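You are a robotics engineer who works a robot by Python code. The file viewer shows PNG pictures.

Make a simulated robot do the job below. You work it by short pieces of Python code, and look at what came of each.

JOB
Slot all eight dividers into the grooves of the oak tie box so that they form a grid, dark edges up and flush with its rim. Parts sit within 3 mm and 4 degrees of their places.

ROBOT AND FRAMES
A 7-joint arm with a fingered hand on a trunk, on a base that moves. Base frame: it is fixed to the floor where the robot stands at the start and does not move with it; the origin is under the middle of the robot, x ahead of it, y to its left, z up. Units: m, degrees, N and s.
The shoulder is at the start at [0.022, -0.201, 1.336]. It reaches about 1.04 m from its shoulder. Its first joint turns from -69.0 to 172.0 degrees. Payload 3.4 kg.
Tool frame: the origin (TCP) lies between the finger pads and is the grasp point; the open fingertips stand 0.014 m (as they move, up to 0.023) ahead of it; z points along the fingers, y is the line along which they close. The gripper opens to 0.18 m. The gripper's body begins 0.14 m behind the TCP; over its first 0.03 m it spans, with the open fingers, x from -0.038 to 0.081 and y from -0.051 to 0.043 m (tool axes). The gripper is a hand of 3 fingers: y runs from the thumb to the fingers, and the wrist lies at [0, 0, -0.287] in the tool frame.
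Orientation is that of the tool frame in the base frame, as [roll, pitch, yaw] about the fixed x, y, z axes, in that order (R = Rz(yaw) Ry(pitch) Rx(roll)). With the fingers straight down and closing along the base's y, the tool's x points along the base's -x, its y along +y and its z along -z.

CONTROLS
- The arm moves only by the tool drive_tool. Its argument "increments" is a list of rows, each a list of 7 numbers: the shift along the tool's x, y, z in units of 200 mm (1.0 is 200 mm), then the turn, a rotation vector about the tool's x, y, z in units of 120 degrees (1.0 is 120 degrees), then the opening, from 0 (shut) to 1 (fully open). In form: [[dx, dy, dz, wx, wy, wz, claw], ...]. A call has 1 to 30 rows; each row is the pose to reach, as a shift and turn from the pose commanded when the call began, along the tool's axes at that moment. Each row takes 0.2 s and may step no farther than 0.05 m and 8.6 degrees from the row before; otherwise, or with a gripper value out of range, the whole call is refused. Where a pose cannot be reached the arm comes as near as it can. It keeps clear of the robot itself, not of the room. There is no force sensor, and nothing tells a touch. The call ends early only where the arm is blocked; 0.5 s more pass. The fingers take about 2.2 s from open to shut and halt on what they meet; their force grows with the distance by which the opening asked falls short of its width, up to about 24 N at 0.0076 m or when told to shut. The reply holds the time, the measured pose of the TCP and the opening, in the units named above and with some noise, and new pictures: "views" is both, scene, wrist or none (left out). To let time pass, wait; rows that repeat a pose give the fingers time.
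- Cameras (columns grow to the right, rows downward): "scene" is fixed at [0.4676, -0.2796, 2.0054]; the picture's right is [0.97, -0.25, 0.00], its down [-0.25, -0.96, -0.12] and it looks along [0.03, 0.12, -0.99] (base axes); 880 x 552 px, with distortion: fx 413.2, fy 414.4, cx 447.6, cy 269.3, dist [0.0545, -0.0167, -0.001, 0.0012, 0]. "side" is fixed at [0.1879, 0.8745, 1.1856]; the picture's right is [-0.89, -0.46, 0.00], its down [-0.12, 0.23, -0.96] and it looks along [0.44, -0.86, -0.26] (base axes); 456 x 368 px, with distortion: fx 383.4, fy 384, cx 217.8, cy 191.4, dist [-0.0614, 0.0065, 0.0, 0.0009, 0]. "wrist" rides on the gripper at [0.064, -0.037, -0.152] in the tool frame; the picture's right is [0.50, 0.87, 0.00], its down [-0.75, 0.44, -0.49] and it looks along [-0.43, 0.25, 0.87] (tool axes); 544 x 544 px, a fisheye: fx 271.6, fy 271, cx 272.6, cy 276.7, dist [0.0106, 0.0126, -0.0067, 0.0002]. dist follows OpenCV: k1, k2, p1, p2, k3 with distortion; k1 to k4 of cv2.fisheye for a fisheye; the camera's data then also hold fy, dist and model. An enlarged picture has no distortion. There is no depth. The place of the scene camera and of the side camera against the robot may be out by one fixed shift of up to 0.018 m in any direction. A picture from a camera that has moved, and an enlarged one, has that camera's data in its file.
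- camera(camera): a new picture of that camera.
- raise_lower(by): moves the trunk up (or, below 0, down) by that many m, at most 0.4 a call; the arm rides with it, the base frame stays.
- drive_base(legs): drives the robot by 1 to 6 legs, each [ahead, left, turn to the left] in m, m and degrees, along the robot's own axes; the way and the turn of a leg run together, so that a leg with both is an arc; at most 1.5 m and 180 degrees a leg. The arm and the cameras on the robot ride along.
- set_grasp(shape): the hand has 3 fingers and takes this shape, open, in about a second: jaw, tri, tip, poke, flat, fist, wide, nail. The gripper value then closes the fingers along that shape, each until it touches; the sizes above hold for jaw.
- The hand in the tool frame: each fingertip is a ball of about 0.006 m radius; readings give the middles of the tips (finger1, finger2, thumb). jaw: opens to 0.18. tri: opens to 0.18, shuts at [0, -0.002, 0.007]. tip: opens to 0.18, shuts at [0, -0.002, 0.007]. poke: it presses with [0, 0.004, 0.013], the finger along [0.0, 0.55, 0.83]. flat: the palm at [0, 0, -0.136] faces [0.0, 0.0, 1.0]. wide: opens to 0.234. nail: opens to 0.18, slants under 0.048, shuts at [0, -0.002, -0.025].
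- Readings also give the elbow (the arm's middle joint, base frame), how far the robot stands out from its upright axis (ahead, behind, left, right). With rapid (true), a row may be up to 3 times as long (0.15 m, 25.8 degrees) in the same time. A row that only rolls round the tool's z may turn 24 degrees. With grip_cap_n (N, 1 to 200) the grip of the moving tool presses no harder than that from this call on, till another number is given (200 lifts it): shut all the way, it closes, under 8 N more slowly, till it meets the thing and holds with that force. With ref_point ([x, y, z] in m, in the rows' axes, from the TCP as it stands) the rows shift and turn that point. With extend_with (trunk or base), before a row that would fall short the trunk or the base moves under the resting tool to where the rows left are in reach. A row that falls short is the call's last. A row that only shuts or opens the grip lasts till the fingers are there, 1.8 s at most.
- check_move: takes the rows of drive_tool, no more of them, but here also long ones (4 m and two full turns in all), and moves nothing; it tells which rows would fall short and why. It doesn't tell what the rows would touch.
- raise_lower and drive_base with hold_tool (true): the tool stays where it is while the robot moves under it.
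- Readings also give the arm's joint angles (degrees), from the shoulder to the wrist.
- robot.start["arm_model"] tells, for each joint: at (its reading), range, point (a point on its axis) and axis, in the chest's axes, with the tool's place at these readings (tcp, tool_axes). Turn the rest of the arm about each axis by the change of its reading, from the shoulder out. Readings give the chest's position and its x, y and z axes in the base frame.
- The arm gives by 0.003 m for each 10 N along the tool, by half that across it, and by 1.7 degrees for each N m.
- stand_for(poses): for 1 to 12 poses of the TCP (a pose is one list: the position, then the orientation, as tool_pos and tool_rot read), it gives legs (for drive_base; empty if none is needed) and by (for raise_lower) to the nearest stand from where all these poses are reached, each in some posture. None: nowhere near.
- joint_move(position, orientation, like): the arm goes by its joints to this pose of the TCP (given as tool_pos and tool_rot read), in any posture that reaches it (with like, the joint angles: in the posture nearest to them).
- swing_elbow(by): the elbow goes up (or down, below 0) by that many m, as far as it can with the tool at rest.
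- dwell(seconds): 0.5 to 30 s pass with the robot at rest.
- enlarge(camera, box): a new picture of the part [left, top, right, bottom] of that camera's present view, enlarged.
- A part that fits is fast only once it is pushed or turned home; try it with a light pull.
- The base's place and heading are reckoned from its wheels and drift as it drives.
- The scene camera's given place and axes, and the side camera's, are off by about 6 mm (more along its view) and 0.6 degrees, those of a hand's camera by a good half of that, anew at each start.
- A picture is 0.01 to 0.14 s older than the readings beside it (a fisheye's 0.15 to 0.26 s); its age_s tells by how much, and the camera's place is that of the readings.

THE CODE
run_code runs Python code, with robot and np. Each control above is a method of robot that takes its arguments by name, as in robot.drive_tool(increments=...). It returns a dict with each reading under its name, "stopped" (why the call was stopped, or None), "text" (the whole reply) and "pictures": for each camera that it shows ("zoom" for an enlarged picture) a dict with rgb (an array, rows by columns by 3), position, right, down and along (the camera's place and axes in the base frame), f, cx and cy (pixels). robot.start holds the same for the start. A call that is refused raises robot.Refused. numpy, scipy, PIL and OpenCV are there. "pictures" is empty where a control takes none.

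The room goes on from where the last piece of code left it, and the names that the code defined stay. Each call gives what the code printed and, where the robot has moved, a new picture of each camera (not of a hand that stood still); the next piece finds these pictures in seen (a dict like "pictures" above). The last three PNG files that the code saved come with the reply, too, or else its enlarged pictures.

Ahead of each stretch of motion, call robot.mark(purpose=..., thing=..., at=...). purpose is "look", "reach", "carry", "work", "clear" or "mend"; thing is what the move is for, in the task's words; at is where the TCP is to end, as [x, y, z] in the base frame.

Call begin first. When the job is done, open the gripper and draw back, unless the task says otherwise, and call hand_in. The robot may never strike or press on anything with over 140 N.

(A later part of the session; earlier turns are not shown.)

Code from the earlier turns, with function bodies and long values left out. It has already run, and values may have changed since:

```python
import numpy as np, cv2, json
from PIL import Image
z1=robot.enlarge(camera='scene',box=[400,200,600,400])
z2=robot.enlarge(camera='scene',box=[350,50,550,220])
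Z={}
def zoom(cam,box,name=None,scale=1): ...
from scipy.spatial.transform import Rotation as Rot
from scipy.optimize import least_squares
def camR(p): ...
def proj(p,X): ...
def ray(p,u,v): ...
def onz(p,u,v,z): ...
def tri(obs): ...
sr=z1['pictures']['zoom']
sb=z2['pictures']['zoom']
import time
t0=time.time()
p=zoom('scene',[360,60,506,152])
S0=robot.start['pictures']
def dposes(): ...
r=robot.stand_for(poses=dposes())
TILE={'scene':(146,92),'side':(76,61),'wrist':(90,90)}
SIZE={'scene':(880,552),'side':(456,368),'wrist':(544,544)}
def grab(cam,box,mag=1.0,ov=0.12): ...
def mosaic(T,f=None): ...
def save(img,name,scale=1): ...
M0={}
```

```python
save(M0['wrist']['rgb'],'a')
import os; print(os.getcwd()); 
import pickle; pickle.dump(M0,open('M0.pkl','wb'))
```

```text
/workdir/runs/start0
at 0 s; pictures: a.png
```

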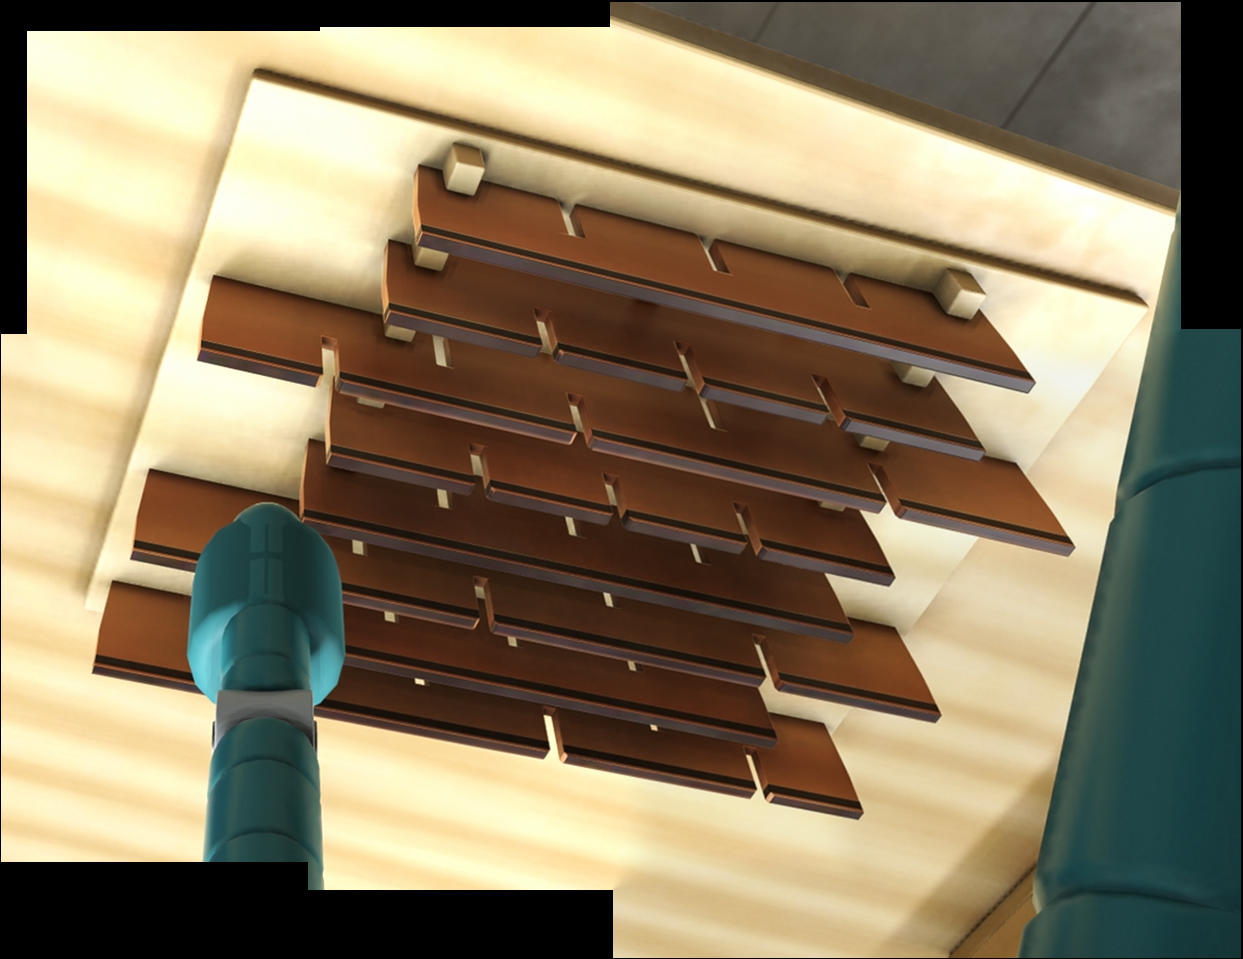

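```python
def Rz(a): return Rot.from_euler('z',a,degrees=True).as_matrix()
def corrected(p,d):
    # d: rotvec(deg, base axes), shift (m)
    Q=Rot.from_rotvec(np.radians(d[:3])).as_matrix()
    q=dict(p); q['position']=p['position']+d[3:6]
    for k in('right','down','along'): q[k]=Q@p[k]
    return q
P=dict(bx=0.603,by=0.262,zr=0.884,byaw=13.0,A=0.189,B=0.122,d=0.006,w=0.006,H=0.05,g=0.0075,Ho=0.06,ch=0.002,
 u1=-0.14,u2=-0.09,u3=-0.033,u4=0.034,u5=0.11,v2=0.0,dv=0.061,Ls=0.254,Ll=0.385,h=0.05,t=0.006,zt=0.88)
for i in range(8):
    P[f'x{i}']=0.4815+i*0.037; P[f'y{i}']=-0.287+i*0.0093; P[f'a{i}']=104.2
for c in('sc','si','wr'):
    for j in range(6): P[f'{c}{j}']=0.
LONG=[2,5,7]
def bpt(P,u,v,z): return np.array([P['bx'],P['by'],P['zr']])+Rz(P['byaw'])@np.array([u,v,z])
def dpt(P,i,s,n,z):
    L=P['Ll'] if i in LONG else P['Ls']
    return np.array([P[f'x{i}'],P[f'y{i}'],P['zt']])+Rz(P[f'a{i}'])@np.array([s*L/2,n*P['t']/2,z])
def obs(P):
    A,B,d,w,H,g,Ho,ch=[P[k] for k in 'A B d w H g Ho ch'.split()]
    U=[None]+[P[f'u{i}'] for i in range(1,6)]; V=[None,P['v2']-P['dv'],P['v2'],P['v2']+P['dv']]
    o=d+w; b=lambda *a:bpt(P,*a); O=[]
    k='scene_box'
    O+=[(k,b(-A-o,B+o,0),97,351),(k,b(-A-o,-B-o,0),351,840),(k,b(A+o,-B-o,0),1110,467),(k,b(-A-d,B+d,0),117,355),(k,b(-A-d,-B-d,0),356,820),(k,b(A+d,-B-d,0),1091,461),
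     (k,b(-A,B,0),135,363),(k,b(-A,-B,0),362,803),(k,b(A,-B,0),1071,456),(k,b(-A,B,-H),162,406),(k,b(-A-o,-B-o,-Ho),364,876),(k,b(A+o,-B-o,-Ho),1087,521)]
    for i,p,q in[(1,(233,372),(246,365)),(4,(545,222),(558,216)),(5,(676,160),(689,154))]:
        O+=[(k,b(U[i]-g/2,B,-H),*p),(k,b(U[i]+g/2,B,-H),*q)]
    for i,p,q in[(1,(449,764),(463,755)),(2,(544,717),(558,709)),(3,(654,663),(668,655)),(4,(779,602),(792,594)),(5,(917,533),(931,526))]:
        O+=[(k,b(U[i]-g/2-ch,-B,0),*p),(k,b(U[i]+g/2+ch,-B,0),*q)]
    for i,p,q in[(3,(187,465),(192,478)),(2,(244,575),(250,588)),(1,(301,688),(308,701))]:
        O+=[(k,b(-A,V[i]+g/2,-ch),*p),(k,b(-A,V[i]-g/2,-ch),*q)]
    k='side'
    O+=[(k,b(A+o,B+o,0),43,570),(k,b(-A-o,B+o,0),1354,737),(k,b(-A-o,-B-o,0),1455,395),(k,b(A+o,-B-o,0),488,307),(k,b(A,-B,0),501,319),(k,b(-A,-B,0),1414,404),(k,b(-A,B,0),1309,707),(k,b(A,B,0),115,556),(k,b(A,-B,-H),508,430),(k,b(-A-o,B+o,-Ho),1343,937)]
    for i,p,q in[(5,(678,447),(693,449)),(4,(849,465),(865,467)),(3,(1005,481),(1023,483)),(2,(1148,496),(1167,498)),(1,(1275,510),(1294,512))]:
        O+=[(k,b(U[i]+g/2,-B,-H),*p),(k,b(U[i]-g/2,-B,-H),*q)]
    for i,p,q in[(1,(436,480),(428,485)),(2,(347,541),(338,547))]:
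        O+=[(k,b(A,V[i]-g/2,-H),*p),(k,b(A,V[i]+g/2,-H),*q)]
    sr=[((158,465),(427,968)),((231,425),(502,927)),((238,264),(647,1017)),((377,348),(649,845)),((450,309),(722,804)),((453,150),(869,891)),((592,233),(869,722)),((596,75),(1014,811))]
    si=[((1590,232),(1600,113),(1584,327)),((1509,226),(1534,110),(1505,321)),((1417,257),(1476,83),(1413,358)),((1351,214),(1404,102),(1349,309)),((1274,209),(1340,98),(1273,303)),((1173,240),(1294,72),(1172,338)),((1125,200),(1216,91),(1124,291)),((1017,229),(1175,66),(1018,325))]
    wr=[((1029,393),(416,246)),((980,460),(385,318)),((1070,556),(197,360)),((890,586),(326,466)),((849,642),(300,526)),((937,722),(130,559)),((773,747),None),((859,819),(92,673))]
    for i in range(8):
        O+=[('scene_rack',dpt(P,i,1,0,0),*sr[i][0]),('scene_rack',dpt(P,i,-1,0,0),*sr[i][1]),('side',dpt(P,i,1,0,0),*si[i][0]),('side',dpt(P,i,-1,0,0),*si[i][1]),('side',dpt(P,i,0.985,0,-P['h']),*si[i][2]),('wrist',dpt(P,i,1,-1,0),*wr[i][0])]
        if wr[i][1]: O+=[('wrist',dpt(P,i,-1,-1,0),*wr[i][1])]
    return O
def cams(P):
    g=lambda c:np.array([P[f'{c}{j}'] for j in range(6)])
    return {k:corrected(M0[k],g(c)) for k,c in[('scene_box','sc'),('scene_rack','sc'),('side','si'),('wrist','wr')]}
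keys=[k for k in P if k not in('t',)]
def res(x):
    Q=dict(P); Q.update(zip(keys,x)); C=cams(Q)
    r=[proj(C[k],X)[0]-(u,v) for k,X,u,v in obs(Q)]
    pr=[]
    for c,sa,sp in[('sc',0.5,0.012),('si',0.5,0.012),('wr',0.3,0.003)]:
        pr+=[Q[f'{c}{j}']/(sa if j<3 else sp) for j in range(6)]
    return np.r_[np.ravel(r)/1.0,pr]
s=least_squares(res,[P[k] for k in keys],x_scale='jac',loss='soft_l1')
P.update(zip(keys,s.x))
print({k:round(v,4) for k,v in P.items()})
r=res(s.x)[:-18].reshape(-1,2); print(np.sqrt((r**2).mean()))
for (k,X,u,v),e in zip(obs(P),r):
    if np.abs(e).max()>2: print(k,u,v,e)
```

```text
{'bx': np.float64(0.5944), 'by': np.float64(0.268), 'zr': np.float64(0.8822), 'byaw': np.float64(12.7753), 'A': np.float64(0.1879), 'B': np.float64(0.1225), 'd': np.float64(0.0062), 'w': np.float64(0.0071), 'H': np.float64(0.0483), 'g': np.float64(0.0071), 'Ho': np.float64(0.0603), 'ch': np.float64(0.0003), 'u1': np.float64(-0.1399), 'u2': np.float64(-0.0899), 'u3': np.float64(-0.032), 'u4': np.float64(0.0337), 'u5': np.float64(0.1077), 'v2': np.float64(-0.0003), 'dv': np.float64(0.0617), 'Ls': np.float64(0.2558), 'Ll': np.float64(0.3854), 'h': np.float64(0.049), 't': 0.006, 'zt': np.float64(0.8803), 'x0': np.float64(0.476), 'y0': np.float64(-0.2862), 'a0': np.float64(103.9908), 'x1': np.float64(0.5125), 'y1': np.float64(-0.2771), 'a1': np.float64(103.8955), 'x2': np.float64(0.5496), 'y2': np.float64(-0.2677), 'a2': np.float64(103.9187), 'x3': np.float64(0.5866), 'y3': np.float64(-0.2587), 'a3': np.float64(103.9613), 'x4': np.float64(0.6231), 'y4': np.float64(-0.2496), 'a4': np.float64(103.8208), 'x5': np.float64(0.6601), 'y5': np.float64(-0.2402), 'a5': np.float64(103.9779), 'x6': np.float64(0.6967), 'y6': np.float64(-0.2313), 'a6': np.float64(104.0034), 'x7':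 np.float64(0.7337), 'y7': np.float64(-0.2221), 'a7': np.float64(103.9366), 'sc0': np.float64(0.1937), 'sc1': np.float64(-0.1521), 'sc2': np.float64(0.1144), 'sc3': np.float64(-0.0068), 'sc4': np.float64(0.0009), 'sc5': np.float64(0.0028), 'si0': np.float64(-0.3188), 'si1': np.float64(0.4254), 'si2': np.float64(-0.3271), 'si3': np.float64(-0.0058), 'si4': np.float64(-0.0016), 'si5': np.float64(-0.0072), 'wr0': np.float64(0.0526), 'wr1': np.float64(-0.2834), 'wr2': np.float64(-0.0505), 'wr3': np.float64(0.0007), 'wr4': np.float64(0.0), 'wr5': np.float64(0.0002)}
1.0613022497900948
scene_box 356 820 [0.7473 2.1373]
scene_box 162 406 [-9.0897  3.9357]
scene_box 364 876 [-1.1542  3.2141]
side 43 570 [ 2.6221 -0.0056]
side 1354 737 [-2.3232 -0.1874]
side 115 556 [-3.6113  1.3762]
side 347 541 [2.5132 0.0568]
wrist 385 318 [-0.1819  3.7561]
at 0 s; pictures: none, as the robot has not moved
```

```python
def rect(p,O,ex,ey,xr,yr,res=0.00025,grid=0.01):
    xs=np.arange(xr[0],xr[1],res); ys=np.arange(yr[1],yr[0],-res)
    X=O+xs[None,:,None]*np.array(ex)+ys[:,None,None]*np.array(ey)
    uv=proj(p,X.reshape(-1,3)).reshape(len(ys),len(xs),2).astype(np.float32)
    im=cv2.remap(p['rgb'],uv[...,0],uv[...,1],cv2.INTER_CUBIC)
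    im=cv2.copyMakeBorder(im,0,16,34,0,cv2.BORDER_CONSTANT,value=(255,255,255))
    for x in np.arange(np.ceil(xr[0]/grid)*grid,xr[1],grid):
        c=int(round((x-xr[0])/res))+34; cv2.line(im,(c,len(ys)-4),(c,len(ys)+3),(255,0,0),1); cv2.putText(im,'%g'%round(x*1000,1),(c-10,len(ys)+13),0,0.33,(0,0,0),1)
    for y in np.arange(np.ceil(yr[0]/grid)*grid,yr[1],grid):
        c=int(round((yr[1]-y)/res)); cv2.line(im,(30,c),(38,c),(255,0,0),1); cv2.putText(im,'%g'%round(y*1000,1),(0,c+4),0,0.33,(0,0,0),1)
    return im
def vstack(L):
    W=max(i.shape[1] for i in L); return np.vstack([cv2.copyMakeBorder(i,0,2,0,W-i.shape[1],cv2.BORDER_CONSTANT,value=(255,255,255)) for i in L])
def hstack(L):
    H=max(i.shape[0] for i in L); return np.hstack([cv2.copyMakeBorder(i,0,H-i.shape[0],0,2,cv2.BORDER_CONSTANT,value=(255,255,255)) for i in L])
def gam(im,g=0.6): return (255*(im/255.)**g).astype(np.uint8)
C=cams(P); ez=np.array([0,0,1.])
L=[]
for i in (0,1,2,5,7):
    R=Rz(P[f'a{i}']); L.append(gam(rect(C['wrist'],dpt(P,i,0,1,0),R[:,0],ez,(-0.2,0.2),(-0.056,0.008),res=0.0003)))
save(vstack(L),'a')
R=Rz(P['byaw'])
save(vstack([rect(C['side'],bpt(P,0,-P['B'],0),R[:,0],ez,(-0.2,0.2),(-0.056,0.008),res=0.0003),
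 rect(C['side'],bpt(P,0,-P['B'],0),R[:,0],ez,(-0.15,-0.08),(-0.015,0.008),res=0.00006,grid=0.005),
 rect(C['side'],bpt(P,0,P['B'],0),R[:,0],ez,(-0.15,-0.08),(-0.015,0.008),res=0.00006,grid=0.005)]),'b')
save(rect(C['scene_box'],bpt(P,0,0,0),R[:,0],R[:,1],(-0.21,0.21),(-0.145,0.145),res=0.0003),'c')
```

```text
at 0 s; pictures: a.png, b.png, c.png
```

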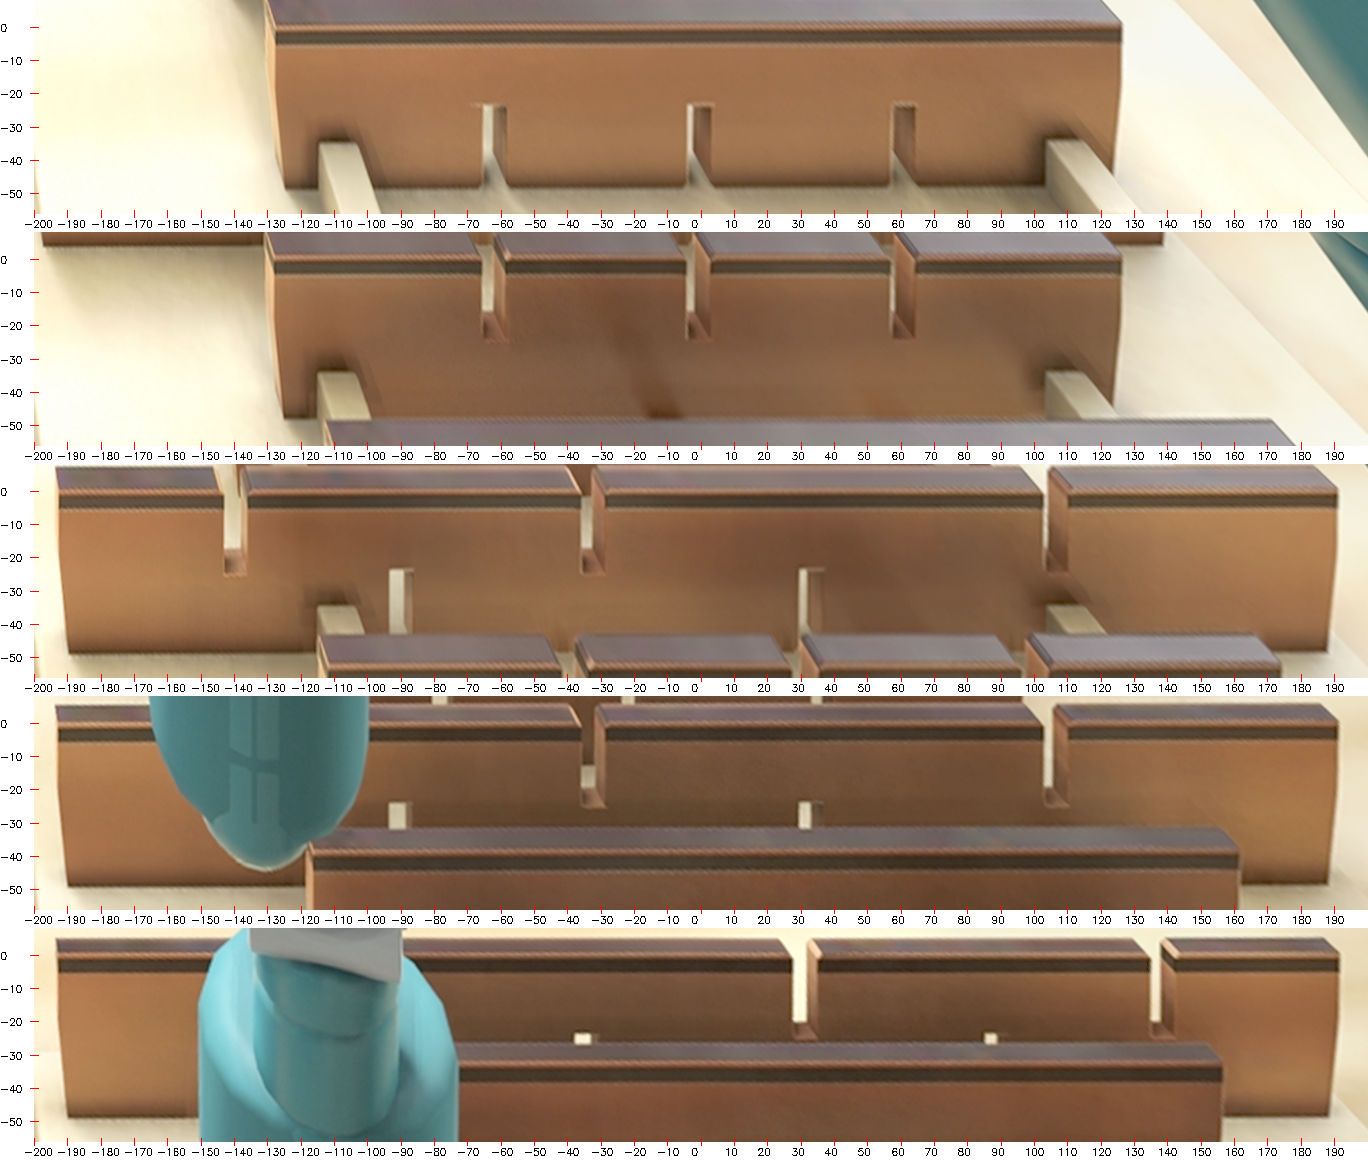

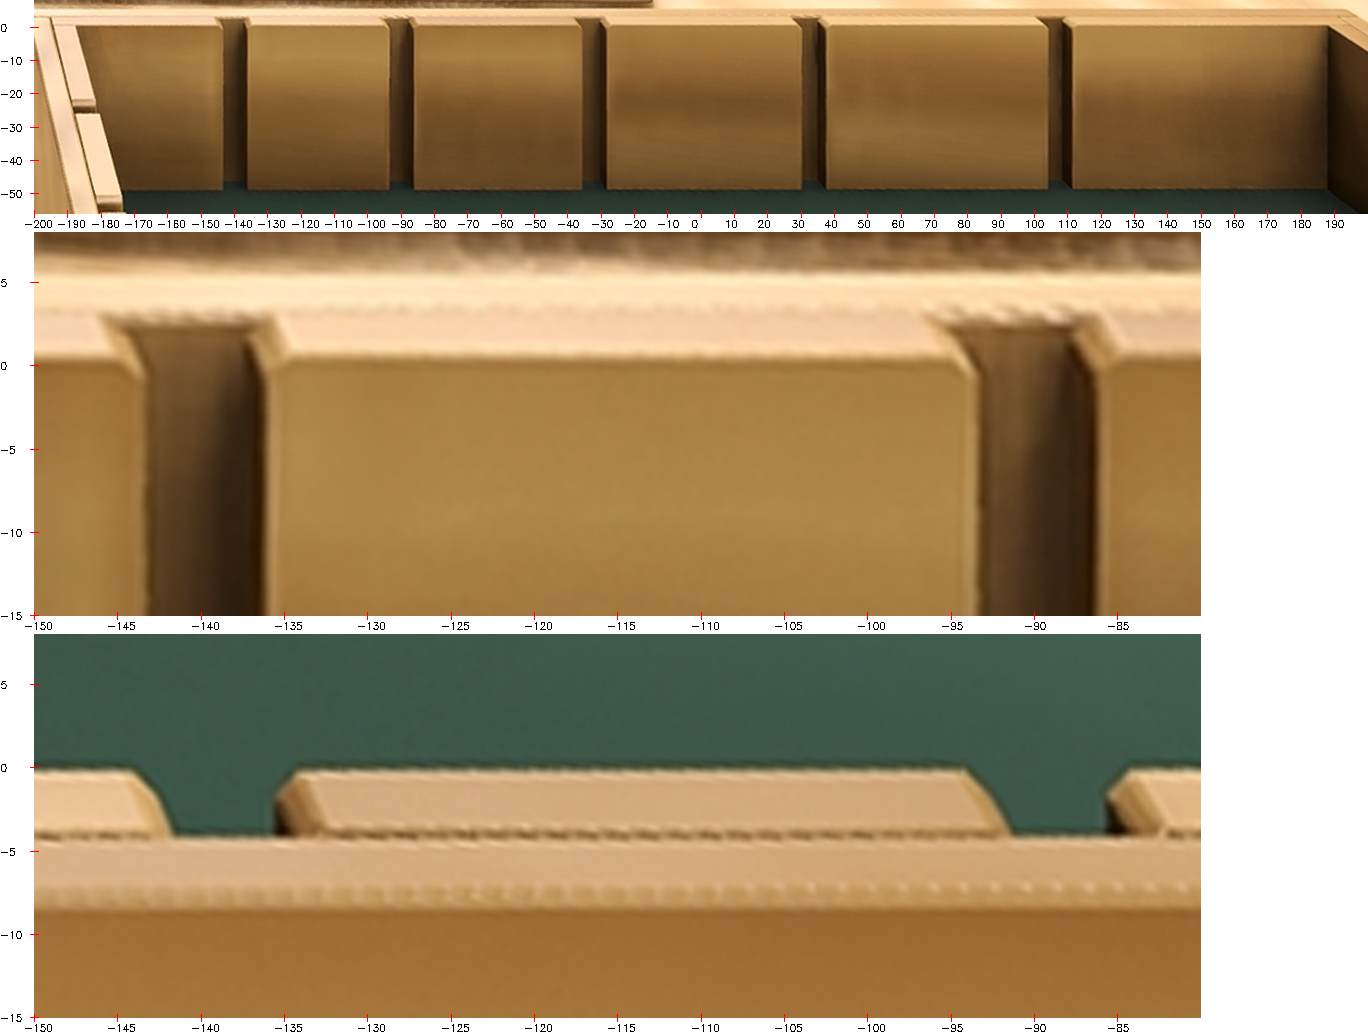

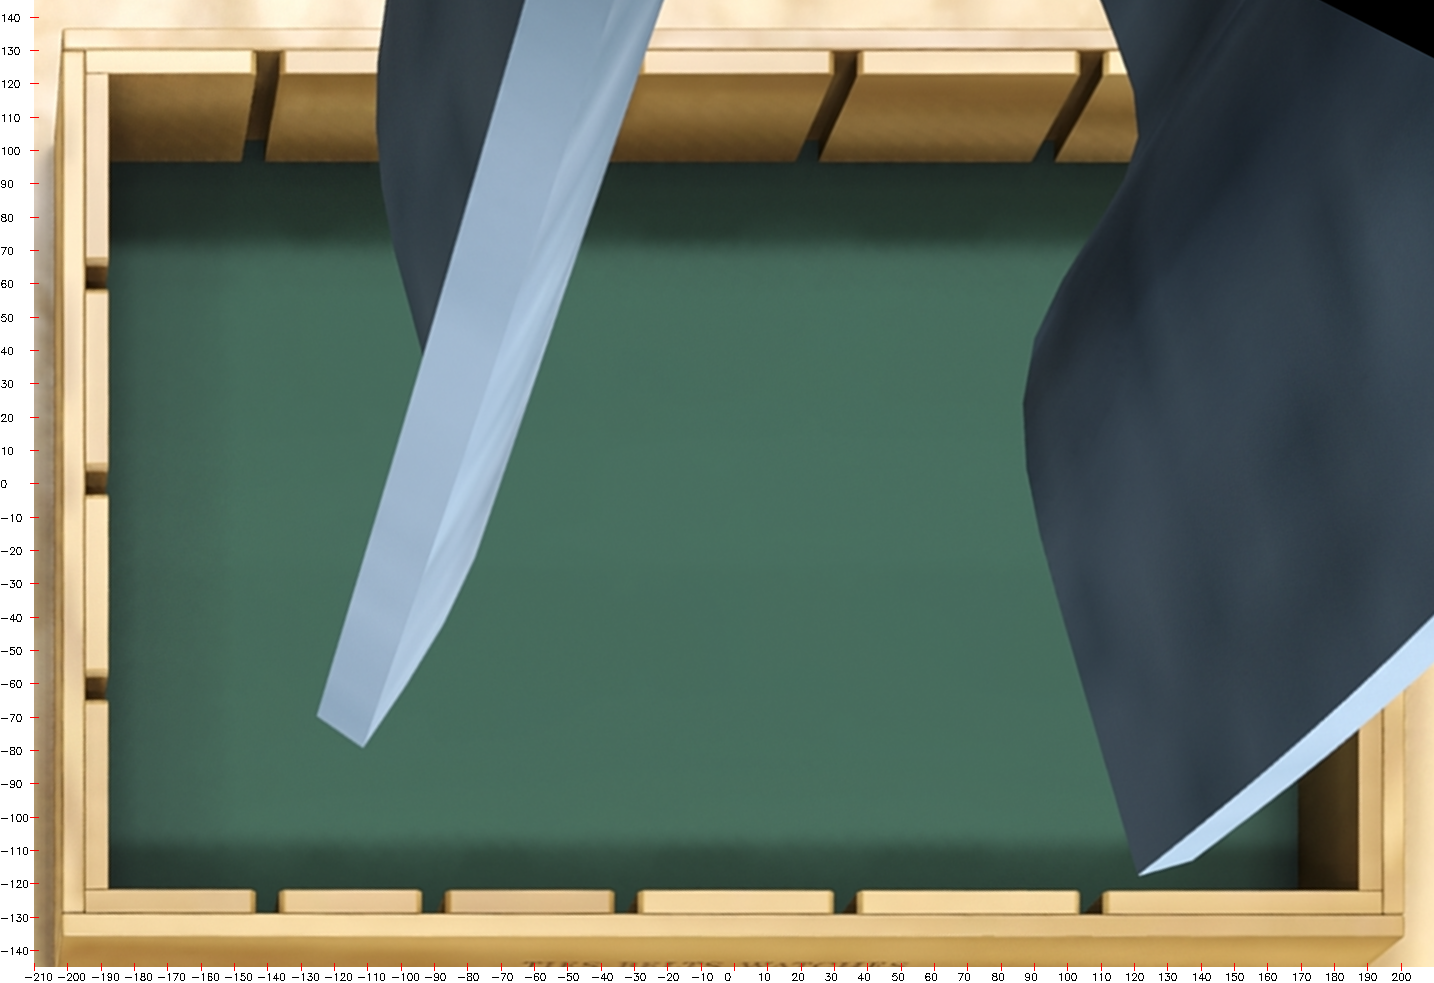

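```python
AM=robot.start['arm_model']
q0=np.array(AM['at']); AX=np.array(AM['axis']); AX/=np.linalg.norm(AX,axis=1)[:,None]; PT=np.array(AM['point']); RG=np.array(AM['range'])
def fk(q,chest=np.zeros(3),Rc=np.eye(3)):
    R=np.eye(3); t=np.zeros(3); pts=[]
    for i in range(7):
        pts.append(R@PT[i]+t)
        Ri=Rot.from_rotvec(AX[i]*np.radians(q[i]-q0[i])).as_matrix()
        t=R@(PT[i]-Ri@PT[i])+t; R=R@Ri
    return chest+Rc@(R@np.array(AM['tcp'])+t), Rc@R@np.array(AM['tool_axes']).T, chest+np.array(pts)@Rc.T
def RT(yaw): return Rot.from_euler('xyz',[180,0,yaw],degrees=True).as_matrix()
def ik(pos,R,qi,chest,Rc,wreg=0.0002):
    def f(q):
        p,Rq,_=fk(q,chest,Rc)
        return np.r_[(p-pos)*10,Rot.from_matrix(R.T@Rq).as_rotvec()*3,(q-qi)*wreg]
    s=least_squares(f,np.clip(qi,RG[:,0]+3.1,RG[:,1]-3.1),bounds=(RG[:,0]+3,RG[:,1]-3))
    return s.x,np.linalg.norm(s.fun[:6])
def test(bx,by,hd,dz=0):
    Rc=Rz(hd); ch=np.array([bx,by,1.3356+dz])+Rc@np.array([0.005,-0.011,0])
    print('stand',bx,by,hd,dz,'edge dist',round(0.348-bx*np.cos(np.radians(10))-by*np.sin(np.radians(10)),3))
    q=q0.copy()
    T=[('r1',dpt(P,1,0,0,-0.01),104),('g2',bpt(P,P['u2'],0,0.05),103),('g2',bpt(P,P['u2'],0,-0.01),103),('r3',dpt(P,3,0,0,-0.01),104),('g5',bpt(P,P['u5'],0.03,-0.01),103),('r7',dpt(P,7,0,0,-0.01),104),
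       ('L193',bpt(P,0,0.062,-0.01),193),('r5',dpt(P,5,0,0,-0.01),104),('L13',bpt(P,0,0.062,-0.01),13),('L13',bpt(P,0,-0.062,-0.01),13),('r0',dpt(P,0,0,0,-0.01),104)]
    for n,p,y in T:
        q,e=ik(p,RT(y),q,ch,Rc); pts=fk(q,ch,Rc)[2]
        print(n,np.round(q),round(e,3),'elbow',np.round(pts[3],2),'ext',round(np.linalg.norm(pts[5]-pts[1]),3))
print(np.linalg.norm(PT[3]-PT[1]),np.linalg.norm(PT[5]-PT[3]))
test(0.02,0.25,10); test(0.06,0.22,10,-0.1); test(0.0,0.3,10,-0.1)
```

```text
0.38621695975189907 0.36846184334337795
stand 0.02 0.25 10 0 edge dist 0.285
r1 [ 42.  88. -69. 101.  83. -64.  10.] 0.0 elbow [ 0.18 -0.32  1.32] ext 0.575
g2 [ 61.  37. -76. 120.  68. -97.  75.] 0.0 elbow [ 0.4  -0.1   1.19] ext 0.485
g2 [ 57.  37. -80. 116.  62. -92.  73.] 0.0 elbow [ 0.39 -0.1   1.16] ext 0.503
r3 [ 54.  77. -74.  89.  83. -71.   8.] 0.0 elbow [ 0.24 -0.29  1.28] ext 0.623
g5 [ 69.  14. -82.  66.  71. -84.  49.] 0.0 elbow [0.44 0.06 1.21] ext 0.693
r7 [ 67.  49. -75.  48.  81. -78.  -7.] 0.0 elbow [ 0.38 -0.17  1.24] ext 0.733
L193 [ 69.  23. -89.  94.  70. -84. -21.] 0.0 elbow [ 0.44 -0.01  1.21] ext 0.599
r5 [ 64.  65. -80.  73.  84. -73.   4.] 0.0 elbow [ 0.31 -0.25  1.26] ext 0.676
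L13 [ 55.  20. -70.  93.  58. -97. 153.] 0.0 elbow [0.4  0.01 1.13] ext 0.599
L13 [ 53.  34. -67.  99.  61. -95. 144.] 0.0 elbow [ 0.38 -0.08  1.15] ext 0.579
r0 [ 46.  93. -77. 106.  84. -60.  11.] 0.0 elbow [ 0.16 -0.32  1.34] ext 0.553
stand 0.06 0.22 10 -0.1 edge dist 0.251
r1 [ 51.  99. -68. 117.  88. -72.  16.] 0.0 elbow [ 0.17 -0.36  1.27] ext 0.502
g2 [  75.   35.  -77.  127.   83. -101.   87.] 0.0 elbow [ 0.47 -0.11  1.16] ext 0.449
g2 [ 70.  35. -81. 126.  75. -96.  85.] 0.0 elbow [ 0.46 -0.12  1.13] ext 0.455
r3 [ 69.  87. -81. 106.  86. -79.  15.] 0.0 elbow [ 0.23 -0.34  1.23] ext 0.552
g5 [ 79.  17. -86.  81.  80. -89.  61.] 0.0 elbow [0.5  0.01 1.17] ext 0.651
r7 [ 77.  63. -83.  76.  86. -84.   9.] 0.0 elbow [ 0.37 -0.27  1.2 ] ext 0.667
L193 [ 80.  23. -90. 105.  80. -88. -11.] 0.0 elbow [ 0.5  -0.03  1.17] ext 0.559
r5 [ 78.  76. -88.  93.  87. -81.  13.] 0.0 elbow [ 0.3  -0.31  1.22] ext 0.608
L13 [ 75.  22. -84. 104.  77. -94. 168.] 0.0 elbow [ 0.49 -0.03  1.14] ext 0.559
L13 [ 74.  38. -82. 111.  78. -92. 159.] 0.0 elbow [ 0.46 -0.13  1.15] ext 0.529
r0 [ 72. 104. -89. 121.  85. -74.  14.] 0.0 elbow [ 0.13 -0.36  1.26] ext 0.48
stand 0.0 0.3 10 -0.1 edge dist 0.296
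r1 [ 50.  91. -63.  96.  90. -77.   1.] 0.0 elbow [ 0.15 -0.27  1.24] ext 0.598
g2 [  70.   44.  -70.  123.   81. -102.   72.] 0.0 elbow [ 0.38 -0.09  1.15] ext 0.471
g2 [ 65.  44. -74. 121.  74. -97.  71.] 0.0 elbow [ 0.37 -0.09  1.12] ext 0.477
r3 [ 63.  79. -70.  83.  86. -83.  -1.] 0.0 elbow [ 0.22 -0.24  1.2 ] ext 0.645
g5 [ 75.  21. -77.  73.  75. -93.  47.] 0.0 elbow [0.43 0.06 1.15] ext 0.675
r7 [ 79.  43. -77.  26.  82. -86. -21.] 0.001 elbow [ 0.4  -0.08  1.19] ext 0.754
L193 [ 77.  31. -84. 101.  79. -91. -23.] 0.0 elbow [ 0.42 -0.    1.16] ext 0.574
r5 [ 74.  66. -79.  65.  86. -84.  -5.] 0.0 elbow [ 0.3  -0.2   1.19] ext 0.697
L13 [ 68.  29. -73. 101.  72. -99. 155.] 0.0 elbow [0.41 0.   1.12] ext 0.574
L13 [ 67.  42. -71. 103.  74. -96. 144.] 0.0 elbow [ 0.38 -0.08  1.13] ext 0.565
r0 [ 64.  96. -79. 101.  90. -75.   1.] 0.0 elbow [ 0.12 -0.28  1.25] ext 0.577
at 0 s; pictures: none, as the robot has not moved
```

```python
from scipy.ndimage import map_coordinates, gaussian_filter1d
P.update(d=0.007,w=0.0062,ch=0.0013,g=0.0072,H=0.049,tap=0.003,ztap=0.018,nw=0.0072,nd=0.0255,v2=0.0)
def UV(P): return [P[f'u{i}'] for i in range(1,6)],[-P['dv'],0,P['dv']]
def box_geom(P):
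    A,B,d,w,H,g,Ho,ch=[P[k] for k in 'A B d w H g Ho ch'.split()]; U,V=UV(P); o=d+w
    E=[];Bx=[];ty=[]
    def add(a,b,t): E.append([a,b]); ty.append(t)
    for axis,(G,half,oth) in enumerate([(U,A,B),(V,B,A)]):
        m=(lambda s,n,z:[s,n,z]) if axis==0 else (lambda s,n,z:[n,s,z])
        br=[-half]+[x+e*g/2 for x in G for e in(-1,1)]+[half]
        for sg in(-1,1):
            for k in range(0,len(br),2):
                a,b=br[k],br[k+1]
                add(m(a+0.003,sg*oth,0),m(b-0.003,sg*oth,0),'top')
                add(m(a+0.002,sg*oth,-H),m(b-0.002,sg*oth,-H),'floor')
                Bx.append([m(a,sg*oth,-H),m(b,sg*(oth+d),0)])
            for x in G:
                for e in(-1,1):
                    add(m(x+e*g/2,sg*oth,-0.004),m(x+e*g/2,sg*oth,-H+0.002),'gv')
                add(m(x-g/2+0.001,sg*(oth+d),0),m(x+g/2-0.001,sg*(oth+d),0),'gback')
            add(m(-half,sg*(oth+o),0),m(half,sg*(oth+o),0),'outer')
            Bx.append([m(-half-o,sg*(oth+d),-Ho),m(half+o,sg*(oth+o),0)])
    for a in(-1,1):
        for b in(-1,1):
            add([a*A,b*B,-0.003],[a*A,b*B,-H+0.003],'icorner')
    Bx=np.array(Bx); return np.array(E,float),ty,np.stack([Bx.min(1),Bx.max(1)],1)
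def notches(P,kind):
    U,V=UV(P)
    if kind=='T': return [(x,1) for x in V]
    if kind=='B': return [(x,-1) for x in V]
    return [(x,1 if k%2==0 else -1) for k,x in enumerate(U)]   # 'L': s along +u
def div_geom(P,kind):
    # returns edges, the two face normals of each edge, boxes
    L=(P['Ll'] if kind=='L' else P['Ls'])/2; h,t,tap,zt,nw,nd,ch=[P[k] for k in 'h t tap ztap nw nd ch'.split()]
    N=notches(P,kind); pts=[(-L,0)]
    for x,sg in N:
        if sg>0: pts+=[(x-nw/2-ch,0),(x-nw/2,-ch),(x-nw/2,-nd),(x+nw/2,-nd),(x+nw/2,-ch),(x+nw/2+ch,0)]
    pts+=[(L,0),(L,-zt),(L-tap,-h)]
    for x,sg in N[::-1]:
        if sg<0: pts+=[(x+nw/2+ch,-h),(x+nw/2,-h+ch),(x+nw/2,-h+nd),(x-nw/2,-h+nd),(x-nw/2,-h+ch),(x-nw/2-ch,-h)]
    pts+=[(-L+tap,-h),(-L,-zt)]
    pts=np.array(pts); n=len(pts); dd=np.roll(pts,-1,0)-pts; nr=np.stack([-dd[:,1],0*dd[:,0],dd[:,0]],1); nr/=np.linalg.norm(nr,axis=1)[:,None]
    E=[];F=[]
    for k in range(n):
        a,b=pts[k],pts[(k+1)%n]
        for e in(-1,1):
            E.append([[a[0],e*t/2,a[1]],[b[0],e*t/2,b[1]]]); F.append([nr[k],[0,e,0]])
        E.append([[a[0],-t/2,a[1]],[a[0],t/2,a[1]]]); F.append([nr[k],nr[k-1]])
    br=[-L+tap]+[x+e*nw/2 for x,_ in N for e in(-1,1)]+[L-tap]; Bx=[]
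    for k in range(0,len(br),2): Bx.append([[br[k],-t/2,-h],[br[k+1],t/2,0]])
    for x,sg in N: Bx.append([[x-nw/2,-t/2,-h if sg>0 else -h+nd],[x+nw/2,t/2,-nd if sg>0 else 0]])
    Bx.append([[-L,-t/2,-zt],[-L+tap,t/2,0]]);Bx.append([[L-tap,-t/2,-zt],[L,t/2,0]])
    return np.array(E,float),np.array(F,float),np.array(Bx)
KIND=['B','T','L','T','B','L','B','L']
def hits(X,c,R,t,Bx,shr=0.0003):
    x=(X-t)@R; cc=(c-t)@R; D=cc-x; D=np.where(np.abs(D)<1e-12,1e-12,D)
    lo=(Bx[None,:,0]+shr-x[:,None])/D[:,None]; hi=(Bx[None,:,1]-shr-x[:,None])/D[:,None]
    t0=np.minimum(lo,hi).max(2); t1=np.maximum(lo,hi).min(2)
    return ((t0<t1)&(t1>0)&(t0<1)).any(1)
def sample_edges(E,step):
    I=[];Lm=[]
    for k,(a,b) in enumerate(E):
        l=np.linalg.norm(b-a)
        if l<0.004: continue
        n=max(1,int(l/step)); I+=[k]*n; Lm+=list((np.arange(n)+0.5)/n)
    return np.array(I),np.array(Lm)
def find_edges(p,X,T,K,m=0.0012,thr=5,sig=1.0):
    uv=proj(p,X); tg=proj(p,X+T*m)-uv; ln=np.linalg.norm(tg,axis=1); nr=np.stack([-tg[:,1],tg[:,0]],1)/ln[:,None]
    Kpx=np.maximum(K*p['f']/np.maximum((X-p['position'])@p['along'],0.03),2.0); KK=int(np.ceil(min(Kpx.max(),60)))+4
    ks=np.arange(-KK,KK+1); js=np.linspace(-1,1,7)
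    G=uv[:,None,None,:]+ks[None,:,None,None]*nr[:,None,None,:]+js[None,None,:,None]*tg[:,None,None,:]
    im=p['rgb']; Gx=G[...,0].reshape(len(X),-1).astype(np.float32); Gy=G[...,1].reshape(len(X),-1).astype(np.float32)
    if 'fl' not in p: p['fl']=im.astype(np.float32)
    pr=cv2.remap(p['fl'],Gx,Gy,cv2.INTER_LINEAR).reshape(len(X),len(ks),7,3).mean(2)
    mk=cv2.remap(p['mask'].astype(np.uint8),Gx,Gy,cv2.INTER_NEAREST).reshape(len(X),len(ks),7).min(2)
    ok=((mk>0)|(np.abs(ks)[None]>Kpx[:,None]+3)).all(1)
    g=np.linalg.norm(gaussian_filter1d(pr,sig,axis=1,order=1),axis=2)
    pk=(g>=np.roll(g,1,1))&(g>=np.roll(g,-1,1))&(np.abs(ks)[None]<=np.minimum(Kpx[:,None],KK-3))
    sc=g*pk*np.exp(-0.5*(ks[None]/Kpx[:,None])**2); j=np.clip(sc.argmax(1),1,len(ks)-2); i=np.arange(len(X))
    a,b,c=g[i,j-1],g[i,j],g[i,j+1]; off=ks[j]+np.clip(0.5*(a-c)/np.minimum(a-2*b+c,-1e-6),-.5,.5)
    ok&=(sc.max(1)>0)&(b>thr)&(ln>1.0)
    return uv+off[:,None]*nr,nr,ok,b
def inview(p,X):
    c=(X-p['position'])@p['along']; uv=proj(p,X); H,W=p['rgb'].shape[:2]
    ok=(c>0.02)&(uv[:,0]>3)&(uv[:,0]<W-4)&(uv[:,1]>3)&(uv[:,1]<H-4)
    ok[ok]=p['mask'][uv[ok,1].astype(int),uv[ok,0].astype(int)]
    return ok
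def Rm(r): return Rot.from_rotvec(np.radians(r)).as_matrix()
def objects(P):
    O={'box':(Rz(P['byaw']),np.array([P['bx'],P['by'],P['zr']]),box_geom(P))}
    for i in range(8):
        O[i]=(Rz(P[f'a{i}']+(180 if i==7 else 0))@Rm([P.get(f'l{i}',0),0,0]),np.array([P[f'x{i}'],P[f'y{i}'],P['zt']]),div_geom(P,KIND[i]))
    return O
def select(p,O,name,step=0.004,extra=None):
    R,t,(E,F,Bx)=O[name]; I,Lm=sample_edges(E,step)
    x=E[I,0]+Lm[:,None]*(E[I,1]-E[I,0]); X=x@R.T+t; T=(E[I,1]-E[I,0])@R.T; T/=np.linalg.norm(T,axis=1)[:,None]
    ok=inview(p,X)
    if name!='box':
        v=(p['position']-t)@R-x; v/=np.linalg.norm(v,axis=1)[:,None]
        ok&=((F[I,0]*v).sum(1)*(F[I,1]*v).sum(1)<0)
    for k,(R2,t2,G2) in O.items():
        if ok.any(): ok[ok]=~hits(X[ok],p['position'],R2,t2,G2[2],shr=0.0003 if k==name else -0.0003)
    if extra is not None and ok.any(): ok[ok]=~extra(X[ok],p)
    return I[ok],Lm[ok],X[ok],T[ok]
def polymask(p,polys):
    m=p['mask'].astype(np.uint8)
    for q in polys: cv2.fillPoly(m,[np.array(q,np.int32)],0)
    p['mask']=m>0
polymask(M0['scene_box'],[[(140,0),(225,100),(290,320),(385,430),(425,660),(478,662),(488,540),(420,0)],[(610,0),(720,110),(722,270),(765,335),(945,517),(978,490),(1150,0)]])
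polymask(M0['wrist'],[[(180,570),(250,495),(295,495),(352,580),(352,700),(330,900),(195,900)],[(1170,200),(1243,200),(1243,959),(1010,959)]])
polymask(M0['side'],[[(0,700),(1450,955),(1450,979),(0,979)]])
def rails(P):
    R=Rz(103.94); t=np.array([np.mean([P[f'x{i}'] for i in range(8)]),np.mean([P[f'y{i}'] for i in range(8)]),P['zt']])
    return R,t,(None,None,np.array([[[s*0.108-0.007,-0.15,-0.05],[s*0.108+0.007,0.15,-0.032]] for s in(-1,1)]))
for i in range(8): P[f'l{i}']=0.
def collect(P,K):
    O=objects(P); O['rails']=rails(P); C=cams(P); D=[]
    for ck,names in[('scene_box',['box']),('side',['box']+list(range(8))),('scene_rack',list(range(8))),('wrist',list(range(8)))]:
        for nm in names:
            I,Lm,X,T=select(C[ck],O,nm)
            if len(I)==0: continue
            uv,nr,ok,b=find_edges(C[ck],X,T,K)
            D.append((ck,nm,I[ok],Lm[ok],uv[ok],nr[ok]))
    return D
def resid(P,D):
    O=objects(P); C=cams(P); r=[]
    for ck,nm,I,Lm,uv,nr in D:
        R,t,(E,_,_)=O[nm]; X=(E[I,0]+Lm[:,None]*(E[I,1]-E[I,0]))@R.T+t
        r.append(((proj(C[ck],X)-uv)*nr).sum(1))
    return r
keys=[k for k in P if k not in('Ho','ch','v2','ztap')]
Pinit=dict(P)
for K in(0.0018,0.0012,0.001):
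    D=collect(P,K)
    def f(x):
        Q=dict(P); Q.update(zip(keys,x)); pr=[]
        for c,sa,sp in[('sc',0.5,0.012),('si',0.5,0.012),('wr',0.3,0.003)]:
            pr+=[Q[f'{c}{j}']/(sa if j<3 else sp) for j in range(6)]
        pr+=[(Q['Ls']-Pinit['Ls'])/0.001,(Q['byaw']-Pinit['byaw'])/0.1,(Q['bx']-Pinit['bx'])/0.001]
        return np.r_[np.concatenate(resid(Q,D))/0.7,pr]
    s=least_squares(f,[P[k] for k in keys],x_scale='jac',loss='cauchy',max_nfev=12)
    P.update(zip(keys,map(float,s.x))); r=np.concatenate(resid(P,D)); print(K,len(r),np.median(np.abs(r)))
print({k:round(v,4) for k,v in P.items()})
ty=box_geom(P)[1]
for (ck,nm,I,Lm,uv,nr),r in zip(D,resid(P,D)):
    if nm=='box':
        for t in set(ty):
            m=np.array([ty[i]==t for i in I])
            if m.any(): print(ck,t,m.sum(),np.median(np.abs(r[m])).round(2))
def overlay(p,D,rs,ck):
    im=p['rgb'].copy()
    for (c,nm,I,Lm,uv,nr),r in zip(D,rs):
        if c!=ck: continue
        for a,e in zip(uv,r): cv2.circle(im,(int(round(a[0])),int(round(a[1]))),1,(0,255,0) if abs(e)<1.2 else (255,0,0),-1)
    return im
rs=resid(P,D)
save(overlay(M0['side'],D,rs,'side'),'a');save(overlay(M0['wrist'],D,rs,'wrist'),'b');save(overlay(M0['scene_box'],D,rs,'scene_box'),'c')
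```

```text
0.0018 3870 0.2393827330487302
0.0012 3839 0.20237435590746644
0.001 3841 0.19044588904352963
{'bx': 0.5943, 'by': 0.2694, 'zr': 0.8828, 'byaw': 12.7324, 'A': 0.1872, 'B': 0.1226, 'd': 0.0071, 'w': 0.0064, 'H': 0.0493, 'g': 0.0072, 'Ho': np.float64(0.0603), 'ch': 0.0013, 'u1': -0.1395, 'u2': -0.0897, 'u3': -0.032, 'u4': 0.0337, 'u5': 0.1074, 'v2': 0.0, 'dv': 0.0617, 'Ls': 0.256, 'Ll': 0.385, 'h': 0.0498, 't': 0.0059, 'zt': 0.8797, 'x0': 0.4766, 'y0': -0.2844, 'a0': 103.9868, 'x1': 0.5132, 'y1': -0.2752, 'a1': 104.0107, 'x2': 0.5499, 'y2': -0.2657, 'a2': 103.9954, 'x3': 0.5867, 'y3': -0.2568, 'a3': 104.0325, 'x4': 0.6235, 'y4': -0.2477, 'a4': 103.9899, 'x5': 0.6601, 'y5': -0.2385, 'a5': 103.9979, 'x6': 0.6969, 'y6': -0.2294, 'a6': 103.9769, 'x7': 0.7335, 'y7': -0.2203, 'a7': 103.9909, 'sc0': 0.3236, 'sc1': -0.047, 'sc2': 0.1326, 'sc3': -0.0041, 'sc4': 0.0001, 'sc5': 0.0005, 'si0': -0.2289, 'si1': 0.4436, 'si2': -0.3, 'si3': -0.0049, 'si4': -0.0034, 'si5': -0.0069, 'wr0': 0.1177, 'wr1': -0.0665, 'wr2': 0.1617, 'wr3': 0.0035, 'wr4': 0.0002, 'wr5': 0.0003, 'tap': 0.003, 'ztap': 0.018, 'nw': 0.0073, 'nd': 0.0257, 'l0': 0.1675, 'l1': -0.2956, 'l2': -0.8396, 'l3': -1.2801, 'l4': 0.2775, 'l5': 0.1519, 'l6': 0.2268, 'l7': 0.0193}
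scene_box icorner 1 0.01
scene_box gback 11 0.16
scene_box floor 53 0.24
scene_box top 169 0.15
scene_box outer 220 0.32
scene_box gv 73 0.09
side icorner 10 0.1
side gback 16 0.93
side floor 104 0.17
side top 244 0.34
side outer 299 0.39
side gv 152 0.12
at 0 s; pictures: a.png, b.png, c.png
```

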